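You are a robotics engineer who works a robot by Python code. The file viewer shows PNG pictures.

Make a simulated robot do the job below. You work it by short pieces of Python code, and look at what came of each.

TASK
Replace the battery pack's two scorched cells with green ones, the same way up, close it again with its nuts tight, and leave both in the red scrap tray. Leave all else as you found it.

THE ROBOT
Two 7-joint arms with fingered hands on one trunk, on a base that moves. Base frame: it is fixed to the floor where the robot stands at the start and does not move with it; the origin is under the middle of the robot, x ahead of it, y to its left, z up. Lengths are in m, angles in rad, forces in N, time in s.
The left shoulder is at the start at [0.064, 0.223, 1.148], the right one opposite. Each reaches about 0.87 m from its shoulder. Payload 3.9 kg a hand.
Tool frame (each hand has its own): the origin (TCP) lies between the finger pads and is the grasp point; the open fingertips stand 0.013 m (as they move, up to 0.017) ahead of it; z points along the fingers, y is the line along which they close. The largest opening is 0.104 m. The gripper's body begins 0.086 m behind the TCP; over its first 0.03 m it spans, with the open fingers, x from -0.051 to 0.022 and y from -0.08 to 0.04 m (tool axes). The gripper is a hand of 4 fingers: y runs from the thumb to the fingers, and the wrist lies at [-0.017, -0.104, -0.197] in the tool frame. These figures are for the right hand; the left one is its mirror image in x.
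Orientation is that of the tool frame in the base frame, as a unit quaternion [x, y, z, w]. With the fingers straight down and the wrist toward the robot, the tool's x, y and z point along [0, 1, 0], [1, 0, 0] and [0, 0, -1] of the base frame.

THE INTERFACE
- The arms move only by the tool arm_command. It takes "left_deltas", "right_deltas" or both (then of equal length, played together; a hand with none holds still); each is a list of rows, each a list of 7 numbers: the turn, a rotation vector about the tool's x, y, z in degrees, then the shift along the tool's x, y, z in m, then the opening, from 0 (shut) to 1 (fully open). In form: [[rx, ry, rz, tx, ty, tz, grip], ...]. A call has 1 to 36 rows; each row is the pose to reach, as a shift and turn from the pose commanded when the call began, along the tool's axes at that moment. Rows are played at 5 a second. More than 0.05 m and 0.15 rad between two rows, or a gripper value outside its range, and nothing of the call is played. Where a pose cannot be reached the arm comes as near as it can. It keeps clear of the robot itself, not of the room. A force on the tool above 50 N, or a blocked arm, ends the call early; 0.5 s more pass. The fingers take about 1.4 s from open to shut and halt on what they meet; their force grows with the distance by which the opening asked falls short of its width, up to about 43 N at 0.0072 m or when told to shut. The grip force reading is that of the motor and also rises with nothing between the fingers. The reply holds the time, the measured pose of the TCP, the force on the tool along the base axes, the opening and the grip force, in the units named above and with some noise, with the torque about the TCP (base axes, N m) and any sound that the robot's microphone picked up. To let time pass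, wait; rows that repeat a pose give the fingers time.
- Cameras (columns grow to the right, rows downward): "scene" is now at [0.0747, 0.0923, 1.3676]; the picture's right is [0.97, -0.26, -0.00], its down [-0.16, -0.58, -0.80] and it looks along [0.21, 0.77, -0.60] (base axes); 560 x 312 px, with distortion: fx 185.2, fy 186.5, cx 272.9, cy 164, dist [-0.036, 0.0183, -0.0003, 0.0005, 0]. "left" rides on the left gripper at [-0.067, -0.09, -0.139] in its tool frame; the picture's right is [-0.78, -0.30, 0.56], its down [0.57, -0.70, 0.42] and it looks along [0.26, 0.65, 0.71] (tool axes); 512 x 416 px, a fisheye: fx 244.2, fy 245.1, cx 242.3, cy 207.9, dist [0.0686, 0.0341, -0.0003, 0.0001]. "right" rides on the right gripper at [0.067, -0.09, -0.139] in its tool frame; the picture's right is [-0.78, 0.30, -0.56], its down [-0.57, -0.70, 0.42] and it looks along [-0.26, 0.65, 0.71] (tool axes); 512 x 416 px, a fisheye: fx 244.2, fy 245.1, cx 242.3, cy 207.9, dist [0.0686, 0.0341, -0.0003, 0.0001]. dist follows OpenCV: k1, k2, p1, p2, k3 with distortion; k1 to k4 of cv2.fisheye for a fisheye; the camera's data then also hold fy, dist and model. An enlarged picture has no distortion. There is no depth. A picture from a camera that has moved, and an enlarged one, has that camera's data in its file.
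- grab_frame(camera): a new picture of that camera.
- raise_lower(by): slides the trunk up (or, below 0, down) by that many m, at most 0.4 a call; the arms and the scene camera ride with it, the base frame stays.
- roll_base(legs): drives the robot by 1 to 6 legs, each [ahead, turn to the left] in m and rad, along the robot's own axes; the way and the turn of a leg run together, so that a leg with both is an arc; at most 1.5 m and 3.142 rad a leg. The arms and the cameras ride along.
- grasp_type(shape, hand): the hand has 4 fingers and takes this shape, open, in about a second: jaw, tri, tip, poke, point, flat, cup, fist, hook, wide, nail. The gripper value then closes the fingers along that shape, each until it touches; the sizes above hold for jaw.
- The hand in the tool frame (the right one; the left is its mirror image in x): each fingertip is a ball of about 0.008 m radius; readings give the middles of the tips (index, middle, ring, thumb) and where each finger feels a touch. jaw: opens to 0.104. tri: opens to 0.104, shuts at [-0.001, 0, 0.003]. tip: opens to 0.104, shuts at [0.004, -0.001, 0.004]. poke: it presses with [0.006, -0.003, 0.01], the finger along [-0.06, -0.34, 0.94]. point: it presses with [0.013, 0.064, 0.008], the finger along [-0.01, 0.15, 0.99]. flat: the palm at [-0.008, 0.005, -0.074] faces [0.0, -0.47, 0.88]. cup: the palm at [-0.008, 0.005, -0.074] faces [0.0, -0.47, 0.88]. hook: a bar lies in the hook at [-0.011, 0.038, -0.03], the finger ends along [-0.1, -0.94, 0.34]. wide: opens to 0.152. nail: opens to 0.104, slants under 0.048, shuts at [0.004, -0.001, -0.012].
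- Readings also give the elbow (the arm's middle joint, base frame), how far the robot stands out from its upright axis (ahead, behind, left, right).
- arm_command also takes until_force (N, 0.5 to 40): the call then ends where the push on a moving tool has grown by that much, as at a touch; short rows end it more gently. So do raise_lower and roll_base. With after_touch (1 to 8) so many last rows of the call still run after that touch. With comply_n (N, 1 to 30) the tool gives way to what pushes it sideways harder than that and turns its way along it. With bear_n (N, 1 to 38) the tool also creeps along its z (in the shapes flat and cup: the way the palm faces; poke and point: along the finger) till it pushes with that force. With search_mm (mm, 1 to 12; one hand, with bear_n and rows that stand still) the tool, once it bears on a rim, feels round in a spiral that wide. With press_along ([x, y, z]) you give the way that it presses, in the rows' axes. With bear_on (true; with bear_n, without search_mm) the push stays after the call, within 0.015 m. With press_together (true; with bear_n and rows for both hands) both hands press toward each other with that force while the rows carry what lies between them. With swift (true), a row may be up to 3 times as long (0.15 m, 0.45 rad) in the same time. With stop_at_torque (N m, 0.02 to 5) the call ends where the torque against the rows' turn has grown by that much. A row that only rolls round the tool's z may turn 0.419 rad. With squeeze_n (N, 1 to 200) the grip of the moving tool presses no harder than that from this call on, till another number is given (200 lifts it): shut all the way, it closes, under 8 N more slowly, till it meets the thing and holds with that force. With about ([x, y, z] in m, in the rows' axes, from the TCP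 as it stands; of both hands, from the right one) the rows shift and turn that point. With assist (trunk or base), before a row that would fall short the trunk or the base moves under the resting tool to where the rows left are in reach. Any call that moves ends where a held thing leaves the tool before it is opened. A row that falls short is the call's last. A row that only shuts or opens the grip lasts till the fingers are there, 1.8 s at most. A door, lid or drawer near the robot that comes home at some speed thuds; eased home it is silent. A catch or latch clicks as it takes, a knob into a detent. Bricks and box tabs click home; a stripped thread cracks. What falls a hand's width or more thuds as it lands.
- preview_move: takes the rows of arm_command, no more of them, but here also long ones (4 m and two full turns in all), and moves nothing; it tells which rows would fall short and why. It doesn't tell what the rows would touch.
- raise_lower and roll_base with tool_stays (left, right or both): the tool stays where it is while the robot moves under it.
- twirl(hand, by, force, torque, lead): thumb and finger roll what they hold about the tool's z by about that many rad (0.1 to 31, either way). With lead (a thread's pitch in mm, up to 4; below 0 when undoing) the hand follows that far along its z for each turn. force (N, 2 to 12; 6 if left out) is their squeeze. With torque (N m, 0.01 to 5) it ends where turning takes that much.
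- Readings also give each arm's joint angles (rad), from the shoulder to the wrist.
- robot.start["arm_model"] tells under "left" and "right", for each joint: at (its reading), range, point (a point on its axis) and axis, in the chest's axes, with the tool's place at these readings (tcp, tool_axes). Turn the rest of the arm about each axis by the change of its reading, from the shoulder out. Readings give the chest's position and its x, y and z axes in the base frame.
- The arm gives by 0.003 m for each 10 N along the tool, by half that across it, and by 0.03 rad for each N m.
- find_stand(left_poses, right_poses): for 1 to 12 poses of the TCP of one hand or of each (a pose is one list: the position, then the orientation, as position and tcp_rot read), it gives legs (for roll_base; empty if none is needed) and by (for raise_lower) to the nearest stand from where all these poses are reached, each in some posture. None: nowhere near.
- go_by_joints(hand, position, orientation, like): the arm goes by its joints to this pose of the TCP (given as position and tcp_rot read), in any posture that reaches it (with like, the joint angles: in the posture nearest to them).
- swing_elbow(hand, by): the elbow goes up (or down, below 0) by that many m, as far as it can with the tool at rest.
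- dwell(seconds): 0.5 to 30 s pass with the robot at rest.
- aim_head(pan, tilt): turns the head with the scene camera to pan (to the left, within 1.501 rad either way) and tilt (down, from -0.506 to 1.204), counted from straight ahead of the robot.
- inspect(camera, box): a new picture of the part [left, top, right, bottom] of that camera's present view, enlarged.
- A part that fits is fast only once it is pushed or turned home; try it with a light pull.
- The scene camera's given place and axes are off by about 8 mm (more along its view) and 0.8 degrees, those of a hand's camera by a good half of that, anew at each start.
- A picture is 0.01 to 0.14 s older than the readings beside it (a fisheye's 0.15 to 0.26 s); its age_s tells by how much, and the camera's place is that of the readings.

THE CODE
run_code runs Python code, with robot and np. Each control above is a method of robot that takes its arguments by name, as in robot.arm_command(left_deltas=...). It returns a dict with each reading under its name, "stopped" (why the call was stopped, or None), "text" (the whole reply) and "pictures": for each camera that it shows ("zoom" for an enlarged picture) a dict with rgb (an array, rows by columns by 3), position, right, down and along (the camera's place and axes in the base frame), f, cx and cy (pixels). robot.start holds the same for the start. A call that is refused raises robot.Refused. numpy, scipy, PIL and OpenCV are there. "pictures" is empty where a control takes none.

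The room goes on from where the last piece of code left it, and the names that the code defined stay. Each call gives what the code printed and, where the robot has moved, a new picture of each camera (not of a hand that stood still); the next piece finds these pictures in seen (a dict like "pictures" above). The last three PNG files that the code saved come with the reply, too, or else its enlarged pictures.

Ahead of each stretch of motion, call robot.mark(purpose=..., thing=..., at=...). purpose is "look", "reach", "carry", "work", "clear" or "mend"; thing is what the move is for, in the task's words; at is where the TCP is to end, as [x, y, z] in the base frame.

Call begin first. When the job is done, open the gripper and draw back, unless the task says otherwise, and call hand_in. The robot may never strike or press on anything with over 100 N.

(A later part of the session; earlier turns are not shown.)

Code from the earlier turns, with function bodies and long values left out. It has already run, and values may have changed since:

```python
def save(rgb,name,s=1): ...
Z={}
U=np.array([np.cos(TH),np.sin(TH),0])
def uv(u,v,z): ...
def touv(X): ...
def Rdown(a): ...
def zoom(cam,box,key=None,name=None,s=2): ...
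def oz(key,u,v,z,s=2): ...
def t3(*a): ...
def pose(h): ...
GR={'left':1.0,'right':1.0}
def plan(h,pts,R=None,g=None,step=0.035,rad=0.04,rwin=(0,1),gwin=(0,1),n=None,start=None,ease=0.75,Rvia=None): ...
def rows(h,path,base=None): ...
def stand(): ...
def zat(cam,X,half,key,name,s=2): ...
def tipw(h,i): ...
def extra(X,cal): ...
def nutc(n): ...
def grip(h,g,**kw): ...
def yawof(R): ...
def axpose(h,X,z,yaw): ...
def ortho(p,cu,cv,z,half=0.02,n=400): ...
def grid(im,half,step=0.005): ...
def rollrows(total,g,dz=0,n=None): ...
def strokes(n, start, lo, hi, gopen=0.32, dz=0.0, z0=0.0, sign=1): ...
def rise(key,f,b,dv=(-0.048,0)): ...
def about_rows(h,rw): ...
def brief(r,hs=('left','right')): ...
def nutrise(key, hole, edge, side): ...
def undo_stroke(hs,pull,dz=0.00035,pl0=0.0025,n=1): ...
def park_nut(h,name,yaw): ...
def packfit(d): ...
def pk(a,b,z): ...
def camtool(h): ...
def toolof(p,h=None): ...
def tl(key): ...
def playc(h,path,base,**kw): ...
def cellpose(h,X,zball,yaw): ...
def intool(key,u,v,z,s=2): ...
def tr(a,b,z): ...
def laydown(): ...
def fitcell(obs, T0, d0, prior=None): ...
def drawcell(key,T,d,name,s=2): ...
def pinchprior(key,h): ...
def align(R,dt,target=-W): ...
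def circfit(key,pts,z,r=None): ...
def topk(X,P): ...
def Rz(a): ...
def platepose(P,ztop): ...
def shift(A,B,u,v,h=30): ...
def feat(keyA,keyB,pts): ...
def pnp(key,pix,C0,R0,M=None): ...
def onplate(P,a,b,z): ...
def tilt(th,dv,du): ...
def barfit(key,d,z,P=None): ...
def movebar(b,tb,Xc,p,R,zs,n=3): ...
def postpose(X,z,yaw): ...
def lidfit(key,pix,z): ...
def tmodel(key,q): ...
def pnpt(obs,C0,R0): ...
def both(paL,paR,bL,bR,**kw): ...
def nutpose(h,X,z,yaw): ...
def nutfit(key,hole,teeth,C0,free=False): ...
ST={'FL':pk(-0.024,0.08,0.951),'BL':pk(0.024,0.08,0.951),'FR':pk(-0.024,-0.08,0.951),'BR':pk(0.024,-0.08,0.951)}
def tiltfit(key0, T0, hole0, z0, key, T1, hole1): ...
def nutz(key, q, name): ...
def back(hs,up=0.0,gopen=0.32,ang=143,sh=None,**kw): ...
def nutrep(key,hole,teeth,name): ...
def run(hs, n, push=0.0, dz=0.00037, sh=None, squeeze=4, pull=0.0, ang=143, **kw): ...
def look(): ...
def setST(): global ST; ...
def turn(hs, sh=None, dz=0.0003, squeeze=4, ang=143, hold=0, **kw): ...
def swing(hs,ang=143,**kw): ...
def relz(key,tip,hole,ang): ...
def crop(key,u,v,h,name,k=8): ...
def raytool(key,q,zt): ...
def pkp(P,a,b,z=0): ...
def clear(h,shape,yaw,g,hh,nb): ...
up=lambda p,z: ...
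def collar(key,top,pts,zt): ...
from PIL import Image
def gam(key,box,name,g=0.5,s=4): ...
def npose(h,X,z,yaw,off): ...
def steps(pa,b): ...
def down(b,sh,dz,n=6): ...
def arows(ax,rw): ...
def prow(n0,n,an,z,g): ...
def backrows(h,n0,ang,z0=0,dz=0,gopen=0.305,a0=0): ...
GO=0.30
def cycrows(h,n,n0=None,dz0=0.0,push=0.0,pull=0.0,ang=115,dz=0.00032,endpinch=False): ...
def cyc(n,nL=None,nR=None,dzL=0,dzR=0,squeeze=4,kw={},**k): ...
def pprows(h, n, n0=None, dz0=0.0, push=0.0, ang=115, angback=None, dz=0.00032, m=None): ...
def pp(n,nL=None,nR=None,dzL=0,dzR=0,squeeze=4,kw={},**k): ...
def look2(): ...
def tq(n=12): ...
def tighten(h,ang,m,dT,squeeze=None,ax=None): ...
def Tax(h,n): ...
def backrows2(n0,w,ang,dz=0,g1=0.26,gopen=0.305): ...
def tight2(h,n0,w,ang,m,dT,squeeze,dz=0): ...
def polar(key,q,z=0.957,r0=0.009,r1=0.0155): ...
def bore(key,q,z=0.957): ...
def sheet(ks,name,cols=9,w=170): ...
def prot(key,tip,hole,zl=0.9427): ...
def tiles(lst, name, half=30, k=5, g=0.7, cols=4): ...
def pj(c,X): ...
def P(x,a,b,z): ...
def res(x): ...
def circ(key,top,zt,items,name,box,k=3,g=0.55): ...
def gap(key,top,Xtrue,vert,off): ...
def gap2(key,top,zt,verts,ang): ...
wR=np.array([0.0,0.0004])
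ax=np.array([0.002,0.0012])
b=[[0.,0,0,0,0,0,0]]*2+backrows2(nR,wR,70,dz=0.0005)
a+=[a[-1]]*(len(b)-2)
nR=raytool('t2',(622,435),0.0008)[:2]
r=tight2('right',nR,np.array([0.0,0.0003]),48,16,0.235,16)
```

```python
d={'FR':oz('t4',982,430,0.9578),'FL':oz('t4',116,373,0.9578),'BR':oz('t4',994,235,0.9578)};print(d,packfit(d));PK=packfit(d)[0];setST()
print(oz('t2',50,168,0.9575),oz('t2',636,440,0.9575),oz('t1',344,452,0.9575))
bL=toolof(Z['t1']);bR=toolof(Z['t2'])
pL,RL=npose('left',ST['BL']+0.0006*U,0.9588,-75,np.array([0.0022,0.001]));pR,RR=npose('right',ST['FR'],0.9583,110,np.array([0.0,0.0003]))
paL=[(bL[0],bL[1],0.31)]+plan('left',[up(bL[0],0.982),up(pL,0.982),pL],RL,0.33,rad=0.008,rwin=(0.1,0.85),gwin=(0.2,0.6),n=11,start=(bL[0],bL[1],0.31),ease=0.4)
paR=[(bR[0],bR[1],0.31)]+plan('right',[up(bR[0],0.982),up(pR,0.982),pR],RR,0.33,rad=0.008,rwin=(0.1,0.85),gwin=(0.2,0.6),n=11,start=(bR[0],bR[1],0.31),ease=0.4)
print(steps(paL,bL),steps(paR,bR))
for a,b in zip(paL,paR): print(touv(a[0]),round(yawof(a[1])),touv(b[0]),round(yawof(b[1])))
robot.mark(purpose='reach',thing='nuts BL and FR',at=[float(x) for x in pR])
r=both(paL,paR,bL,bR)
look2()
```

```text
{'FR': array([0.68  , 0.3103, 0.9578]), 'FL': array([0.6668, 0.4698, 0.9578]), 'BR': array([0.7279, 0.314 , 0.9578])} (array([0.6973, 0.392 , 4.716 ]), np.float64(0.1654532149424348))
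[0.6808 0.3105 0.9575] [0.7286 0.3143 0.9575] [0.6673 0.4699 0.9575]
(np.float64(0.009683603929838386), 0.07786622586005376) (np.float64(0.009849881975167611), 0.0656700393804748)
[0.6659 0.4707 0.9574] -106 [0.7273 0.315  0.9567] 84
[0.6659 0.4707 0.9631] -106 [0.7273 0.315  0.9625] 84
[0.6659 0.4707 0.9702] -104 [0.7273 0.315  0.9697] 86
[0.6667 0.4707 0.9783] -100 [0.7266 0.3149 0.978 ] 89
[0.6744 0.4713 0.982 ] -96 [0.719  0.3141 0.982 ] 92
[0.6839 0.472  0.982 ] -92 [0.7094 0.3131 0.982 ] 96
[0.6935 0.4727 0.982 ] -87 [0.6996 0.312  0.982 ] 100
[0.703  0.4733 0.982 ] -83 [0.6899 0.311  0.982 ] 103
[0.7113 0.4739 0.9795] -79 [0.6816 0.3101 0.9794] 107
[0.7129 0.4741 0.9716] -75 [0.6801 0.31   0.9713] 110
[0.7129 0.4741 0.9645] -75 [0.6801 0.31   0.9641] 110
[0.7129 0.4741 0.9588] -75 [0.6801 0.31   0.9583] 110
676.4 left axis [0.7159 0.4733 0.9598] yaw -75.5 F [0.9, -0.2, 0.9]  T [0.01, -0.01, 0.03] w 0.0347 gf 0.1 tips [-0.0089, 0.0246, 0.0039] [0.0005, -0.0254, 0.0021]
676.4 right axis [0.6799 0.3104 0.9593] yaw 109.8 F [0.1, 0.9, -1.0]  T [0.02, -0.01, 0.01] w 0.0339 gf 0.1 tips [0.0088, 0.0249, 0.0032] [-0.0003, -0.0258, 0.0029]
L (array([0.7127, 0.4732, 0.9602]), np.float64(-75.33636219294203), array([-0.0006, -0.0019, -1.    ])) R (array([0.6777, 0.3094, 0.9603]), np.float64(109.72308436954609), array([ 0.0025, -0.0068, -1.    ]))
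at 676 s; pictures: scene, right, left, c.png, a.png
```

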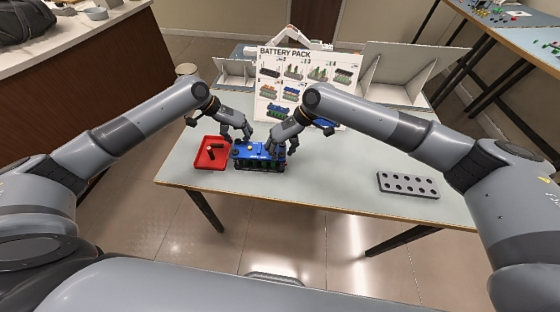

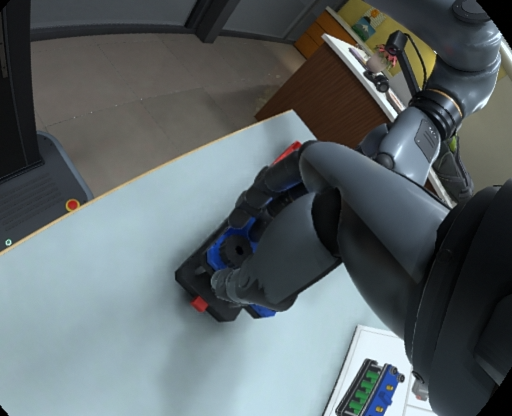

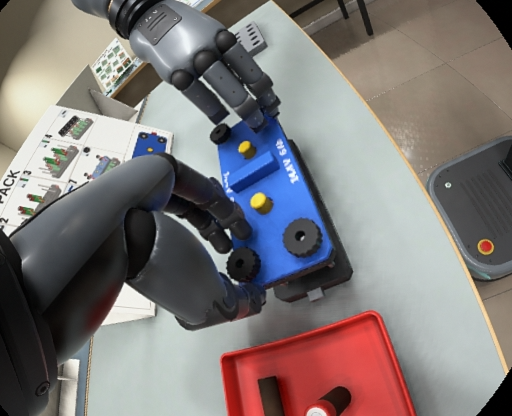

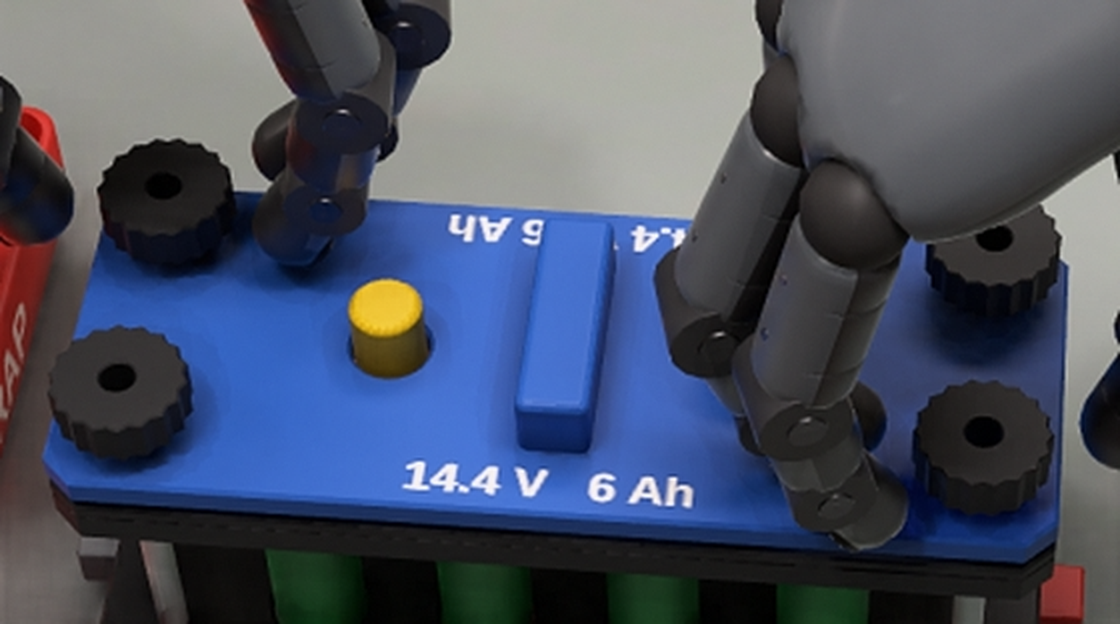

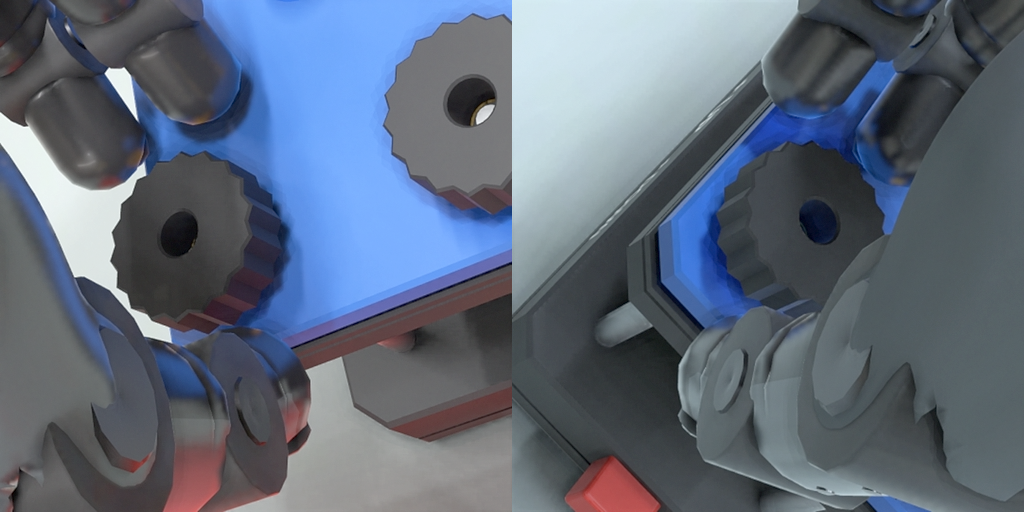

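```python
Z['h0R']=Z['t2'];Z['h0L']=Z['t1']
nR=raytool('t2',(614,442),0.0016)[:2];nL=raytool('t1',(356,466),0.0018)[:2];print(nR,nL)
wR=np.array([0.0,0.0003]);wL=np.array([0.0022,0.001])
a=[prow(nL,wL,0,0.0008,GO),prow(nL,wL,0,0.0008,0)];b=[prow(nR,wR,0,0.0008,GO),prow(nR,wR,0,0.0008,0)]+[prow(nR,wR,3*i,0.0008,0) for i in range(1,17)]
a+=[a[-1]]*(len(b)-len(a))
robot.mark(purpose='work',thing='nut FR',at=[float(x) for x in pose('right')[0]])
r=robot.arm_command(left_deltas=a,right_deltas=b,stop_at_torque=0.24,squeeze_n=16);GR['left']=GR['right']=0;brief(r)
if r['stopped'] and 'torque' in r['stopped'] and 'right' in r['stopped'] and np.linalg.norm(r['left_ft_force'])<8:
    robot.mark(purpose='work',thing='nut BL',at=[float(x) for x in pose('left')[0]])
    r=tighten('left',45,15,max(0.1,0.24-r['left_wrist_torque'][2]),ax=wL)
look2()
```

```text
[-0.0008 -0.0002] [ 0.0019 -0.    ]
682.9 left axis [0.716  0.4735 0.9587] yaw -75.5 F [1.3, -1.1, -0.6]  T [-0.03, -0.01, -0.02] w 0.018 gf 15.3 tips [-0.0081, 0.0164, 0.0039] [0.0002, -0.0167, 0.0019]
682.9 right axis [0.6828 0.3064 0.9576] yaw 67.6 F [1.0, -1.6, -0.1]  T [0.01, 0.01, 0.25] w 0.0154 gf 15.9 tips [0.0081, 0.0178, 0.0038] [-0.0013, -0.016, 0.0017]
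STOPPED stopped in row 17 (right hand): the torque grew by the amount asked; the commanded pose is now the measured one
688.4 left axis [0.7134 0.4751 0.9579] yaw -118.4 F [-1.2, -0.6, 0.5]  T [-0.02, -0.05, 0.26] w 0.0171 gf 15.5 tips [-0.008, 0.0127, 0.0022] [-0.0004, -0.0123, 0.0013]
688.4 right axis [0.6817 0.3083 0.9592] yaw 68.0 F [-0.6, -1.0, 0.4]  T [-0.02, -0.01, 0.12] w 0.0154 gf 15.7 tips [0.0083, 0.0193, 0.0037] [0.0002, -0.0151, 0.0015]
STOPPED stopped in row 15 (left hand): the torque grew by the amount asked; the commanded pose is now the measured one
L (array([0.7127, 0.4759, 0.9578]), np.float64(-118.31519396220467), array([ 0.0013, -0.0054, -1.    ])) R (array([0.6793, 0.3073, 0.9576]), np.float64(68.02467841047351), array([ 0.0023,  0.0021, -1.    ]))
at 688 s; pictures: scene, right, left, c.png, a.png
```

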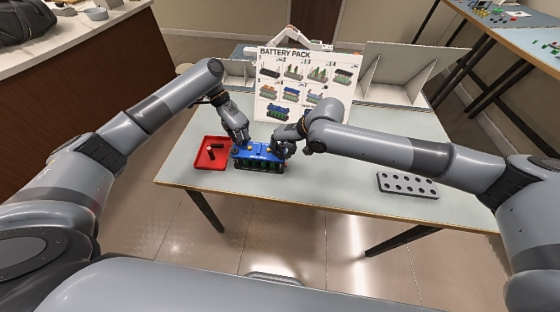

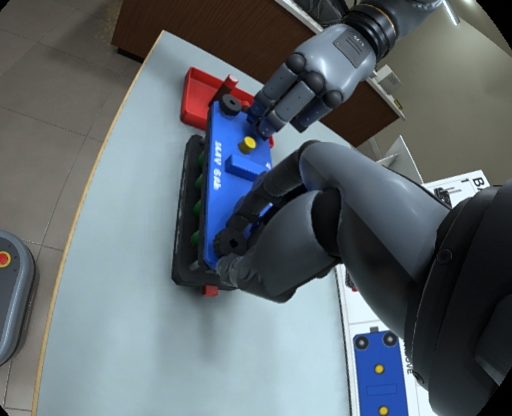

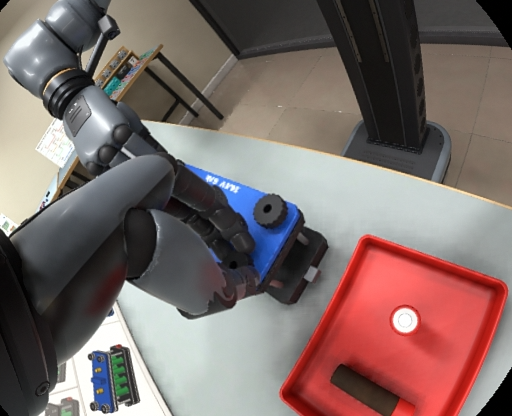

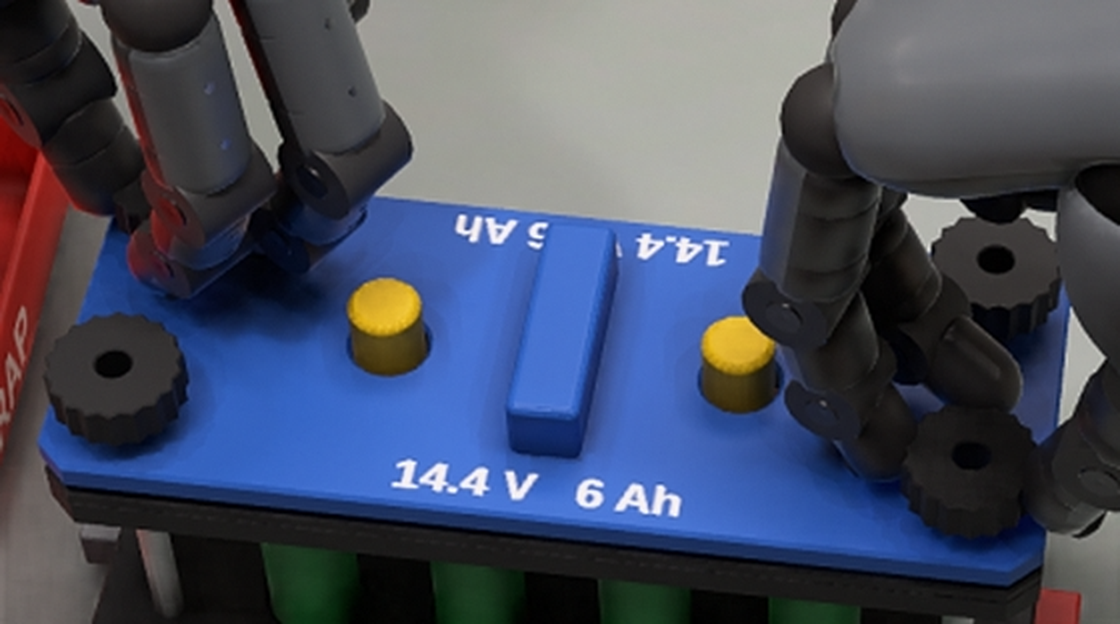

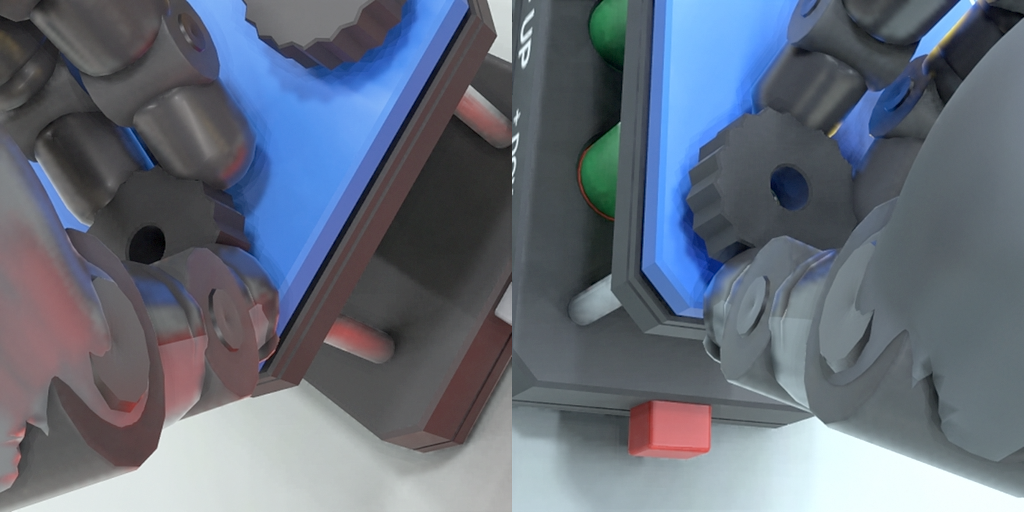

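```python
bL=toolof(Z['t1']);bR=toolof(Z['t2'])
pL=uv(0.60,0.57,1.12);pR=uv(0.60,0.19,1.12);RL=Rdown(-70);RR=Rdown(70)
paL=[(bL[0],bL[1],0.29)]+plan('left',[up(bL[0],1.04),pL],RL,1.0,rad=0.04,rwin=(0.25,1),gwin=(0.25,0.9),n=12,start=(bL[0],bL[1],0.29))
paR=[(bR[0],bR[1],0.30)]+plan('right',[up(bR[0],1.04),pR],RR,1.0,rad=0.04,rwin=(0.25,1),gwin=(0.25,0.9),n=12,start=(bR[0],bR[1],0.30))
print(steps(paL,bL),steps(paR,bR))
pv=robot.preview_move(left_deltas=rows('left',paL,bL),right_deltas=rows('right',paR,bR));print(pv['text'][:60])
if 'every row is in reach' in pv['text']:
    robot.mark(purpose='clear',thing='battery pack',at=[float(x) for x in pR])
    r=both(paL,paR,bL,bR)
    zat('scene',pk(0,0.0,0.92),36,'fin','a.png');zat('scene',uv(0.70,0.50,0.89),75,'fin2','b.png');zat('left',pk(0,0.09,0.92),110,'fin3','c.png')
```

```text
(np.float64(0.027516786595481416), 0.127856739134296) (np.float64(0.027039796795428266), 0.005248807870612025)
every row is in reach
left fingertips at the last pose, as n
693.2 left axis [0.6018 0.572  1.1187] yaw -70.6 F [0.1, 0.5, 0.5]  T [0.01, -0.02, -0.01] w 0.1028 gf 0.1 tips [-0.0117, 0.057, 0.0033] [-0.0006, -0.0604, 0.0014]
693.2 right axis [0.6024 0.1917 1.1207] yaw 69.7 F [-0.4, 0.0, 0.2]  T [-0.03, 0.02, 0.05] w 0.0932 gf 0.0 tips [0.0117, 0.0587, 0.0017] [-0.0003, -0.0592, -0.0001]
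at 695 s; pictures: scene, right, left, a.png, b.png, c.png
```

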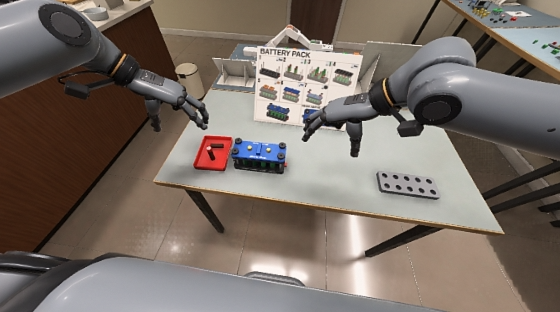

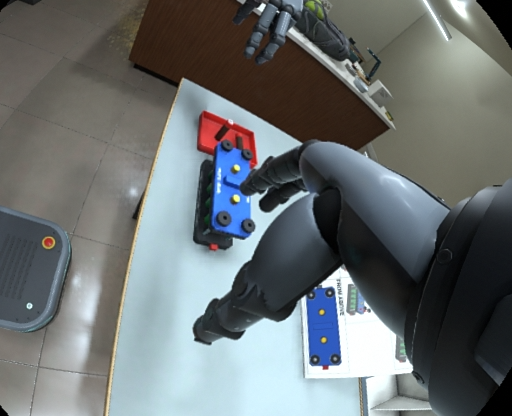

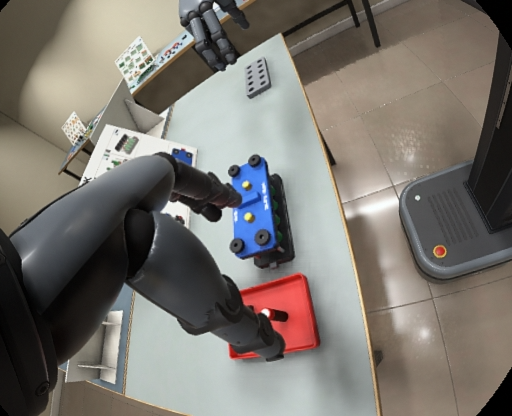

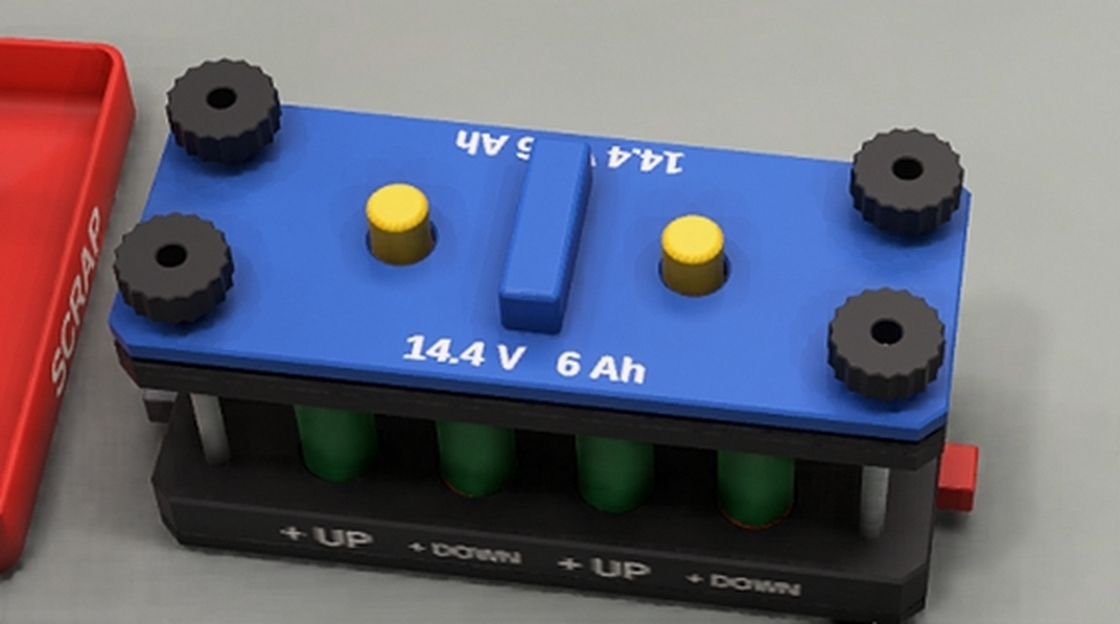

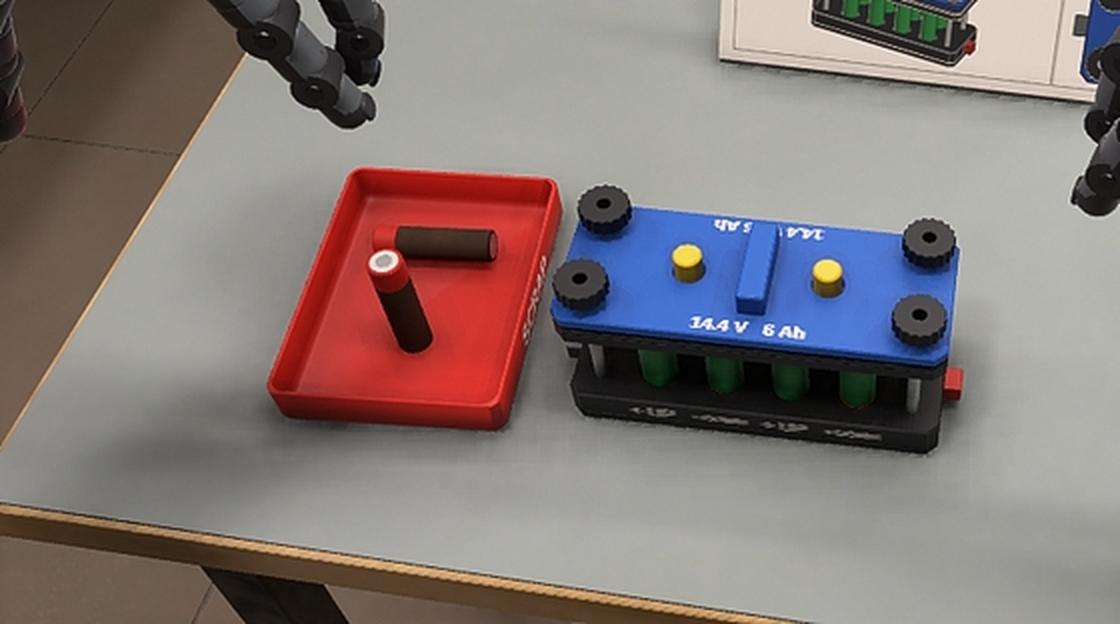

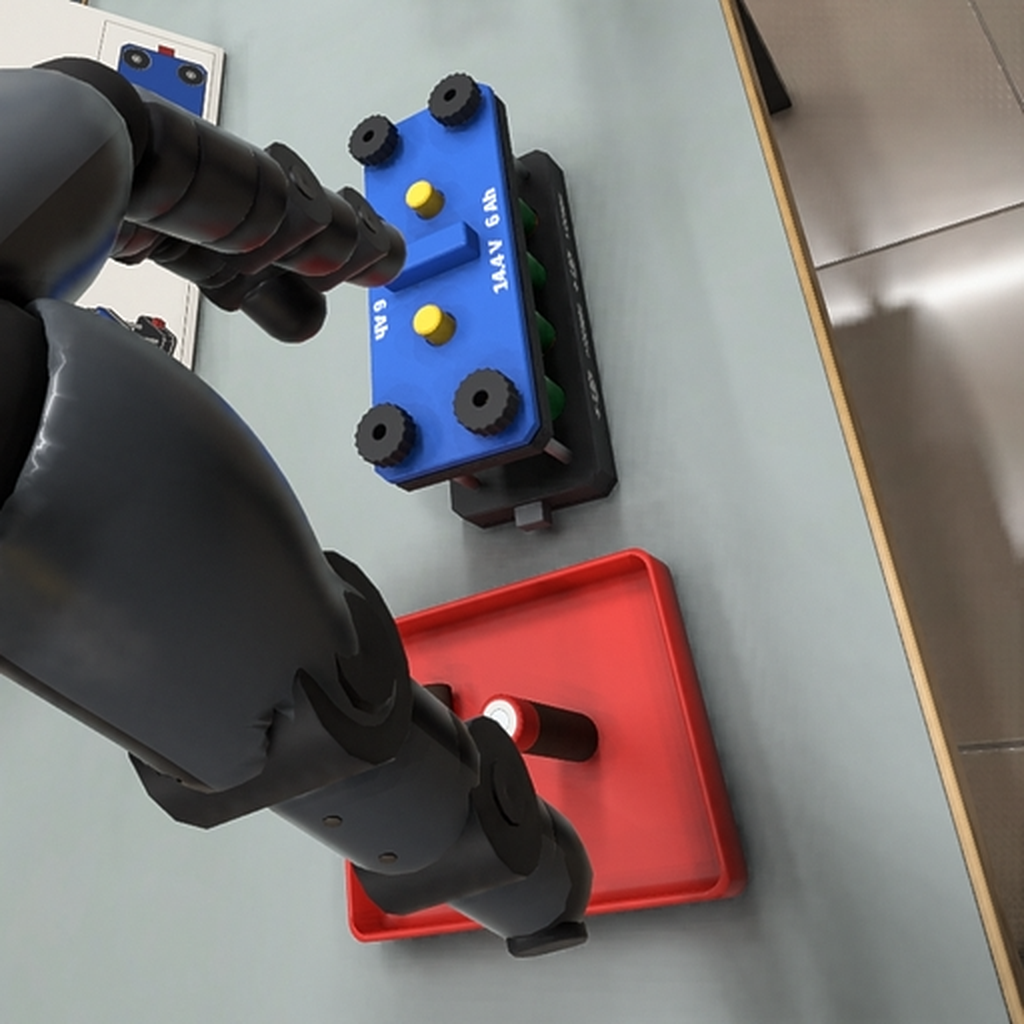

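```python
d={'FL':oz('fin',171,255,0.9578),'BL':oz('fin',221,97,0.9578),'BR':oz('fin',907,167,0.9578),'FR':oz('fin',885,331,0.9578)};print(packfit(d))
zoom('scene',[365,162,450,210],'finR',None)
def topv(key,cu,cv,z,half): return gam_(ortho(Z[key],cu,cv,z,half=half,n=420))
gam_=lambda im:(255*(im/255.)**0.8).astype(np.uint8)
c=oz('finR',560,312,0.872);print(c)
Image.fromarray(np.vstack([np.hstack([grid(topv(k,c[0],c[1],0.872,0.13),0.13,0.05) for k in('s2','s5','finR')]),np.hstack([grid(topv(k,0.70,0.55,0.875,0.13),0.13,0.05) for k in('s1','sT','fin2')])])).save('a.png')
save(Z['s4']['rgb'],'b.png',2)
```

```text
(array([0.6965, 0.3926, 1.8194]), np.float64(0.39584464676695186))
[ 0.6788 -0.1578  0.872 ]
at 697 s; pictures: a.png, b.png
```

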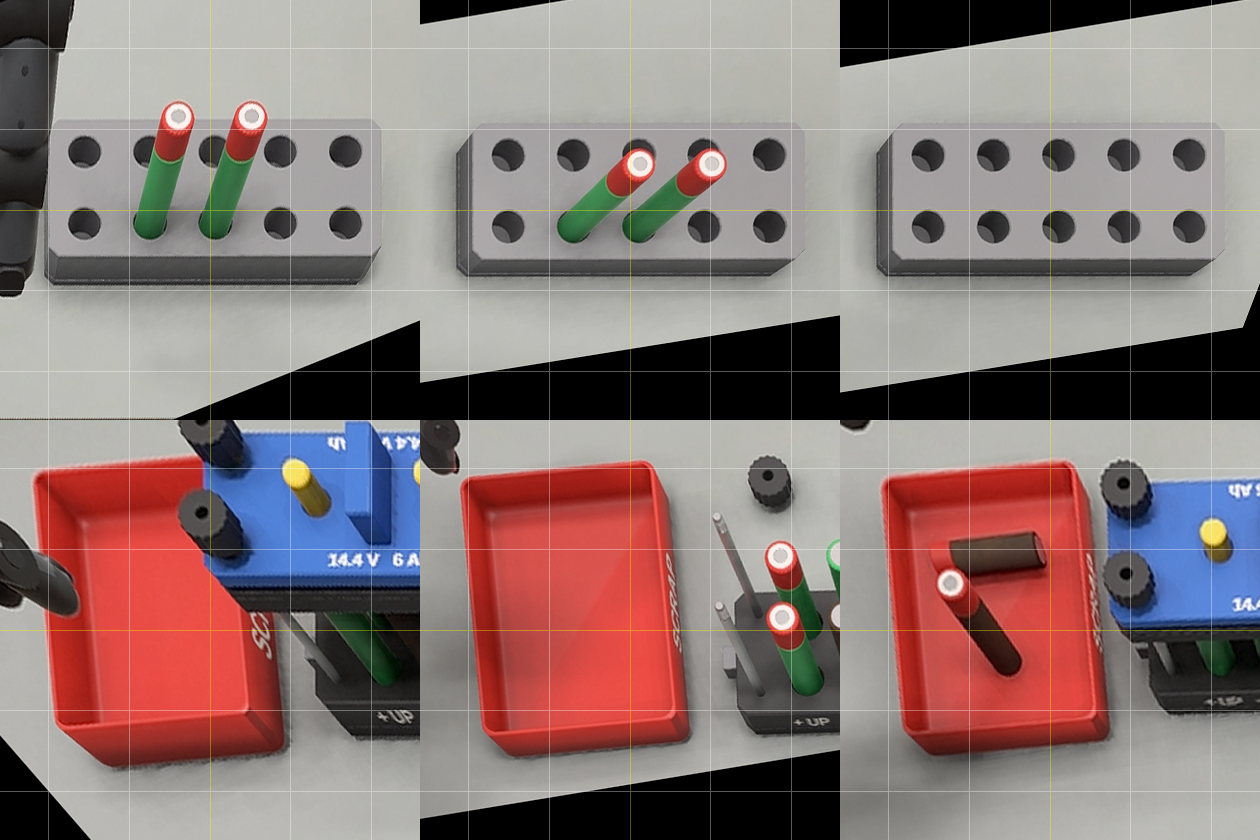

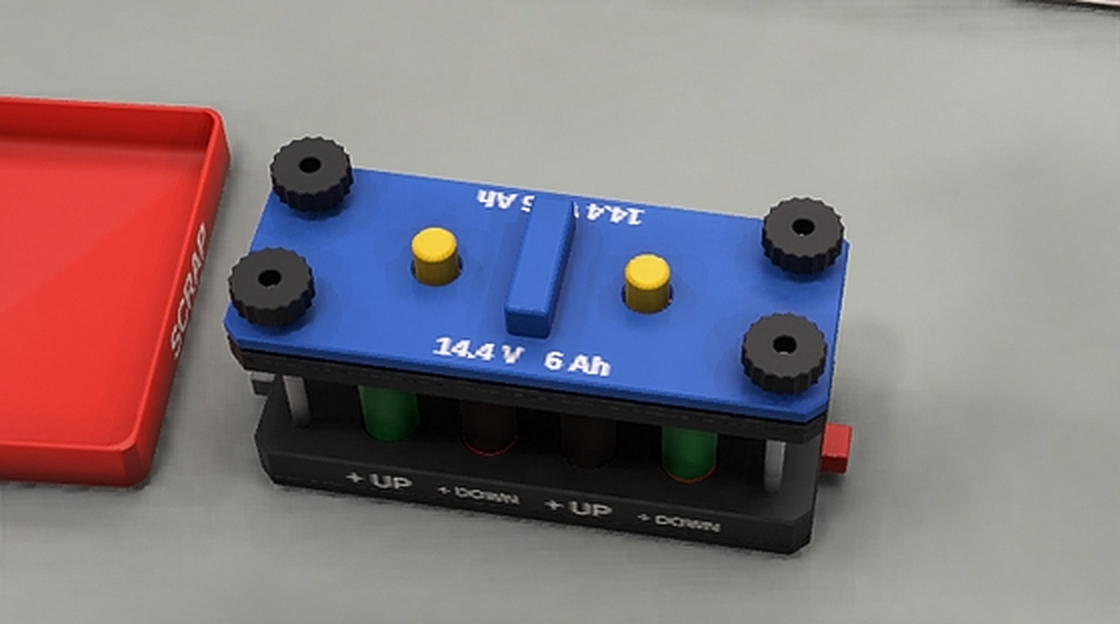

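Request:
hand_in()

```text
Handed in.
```

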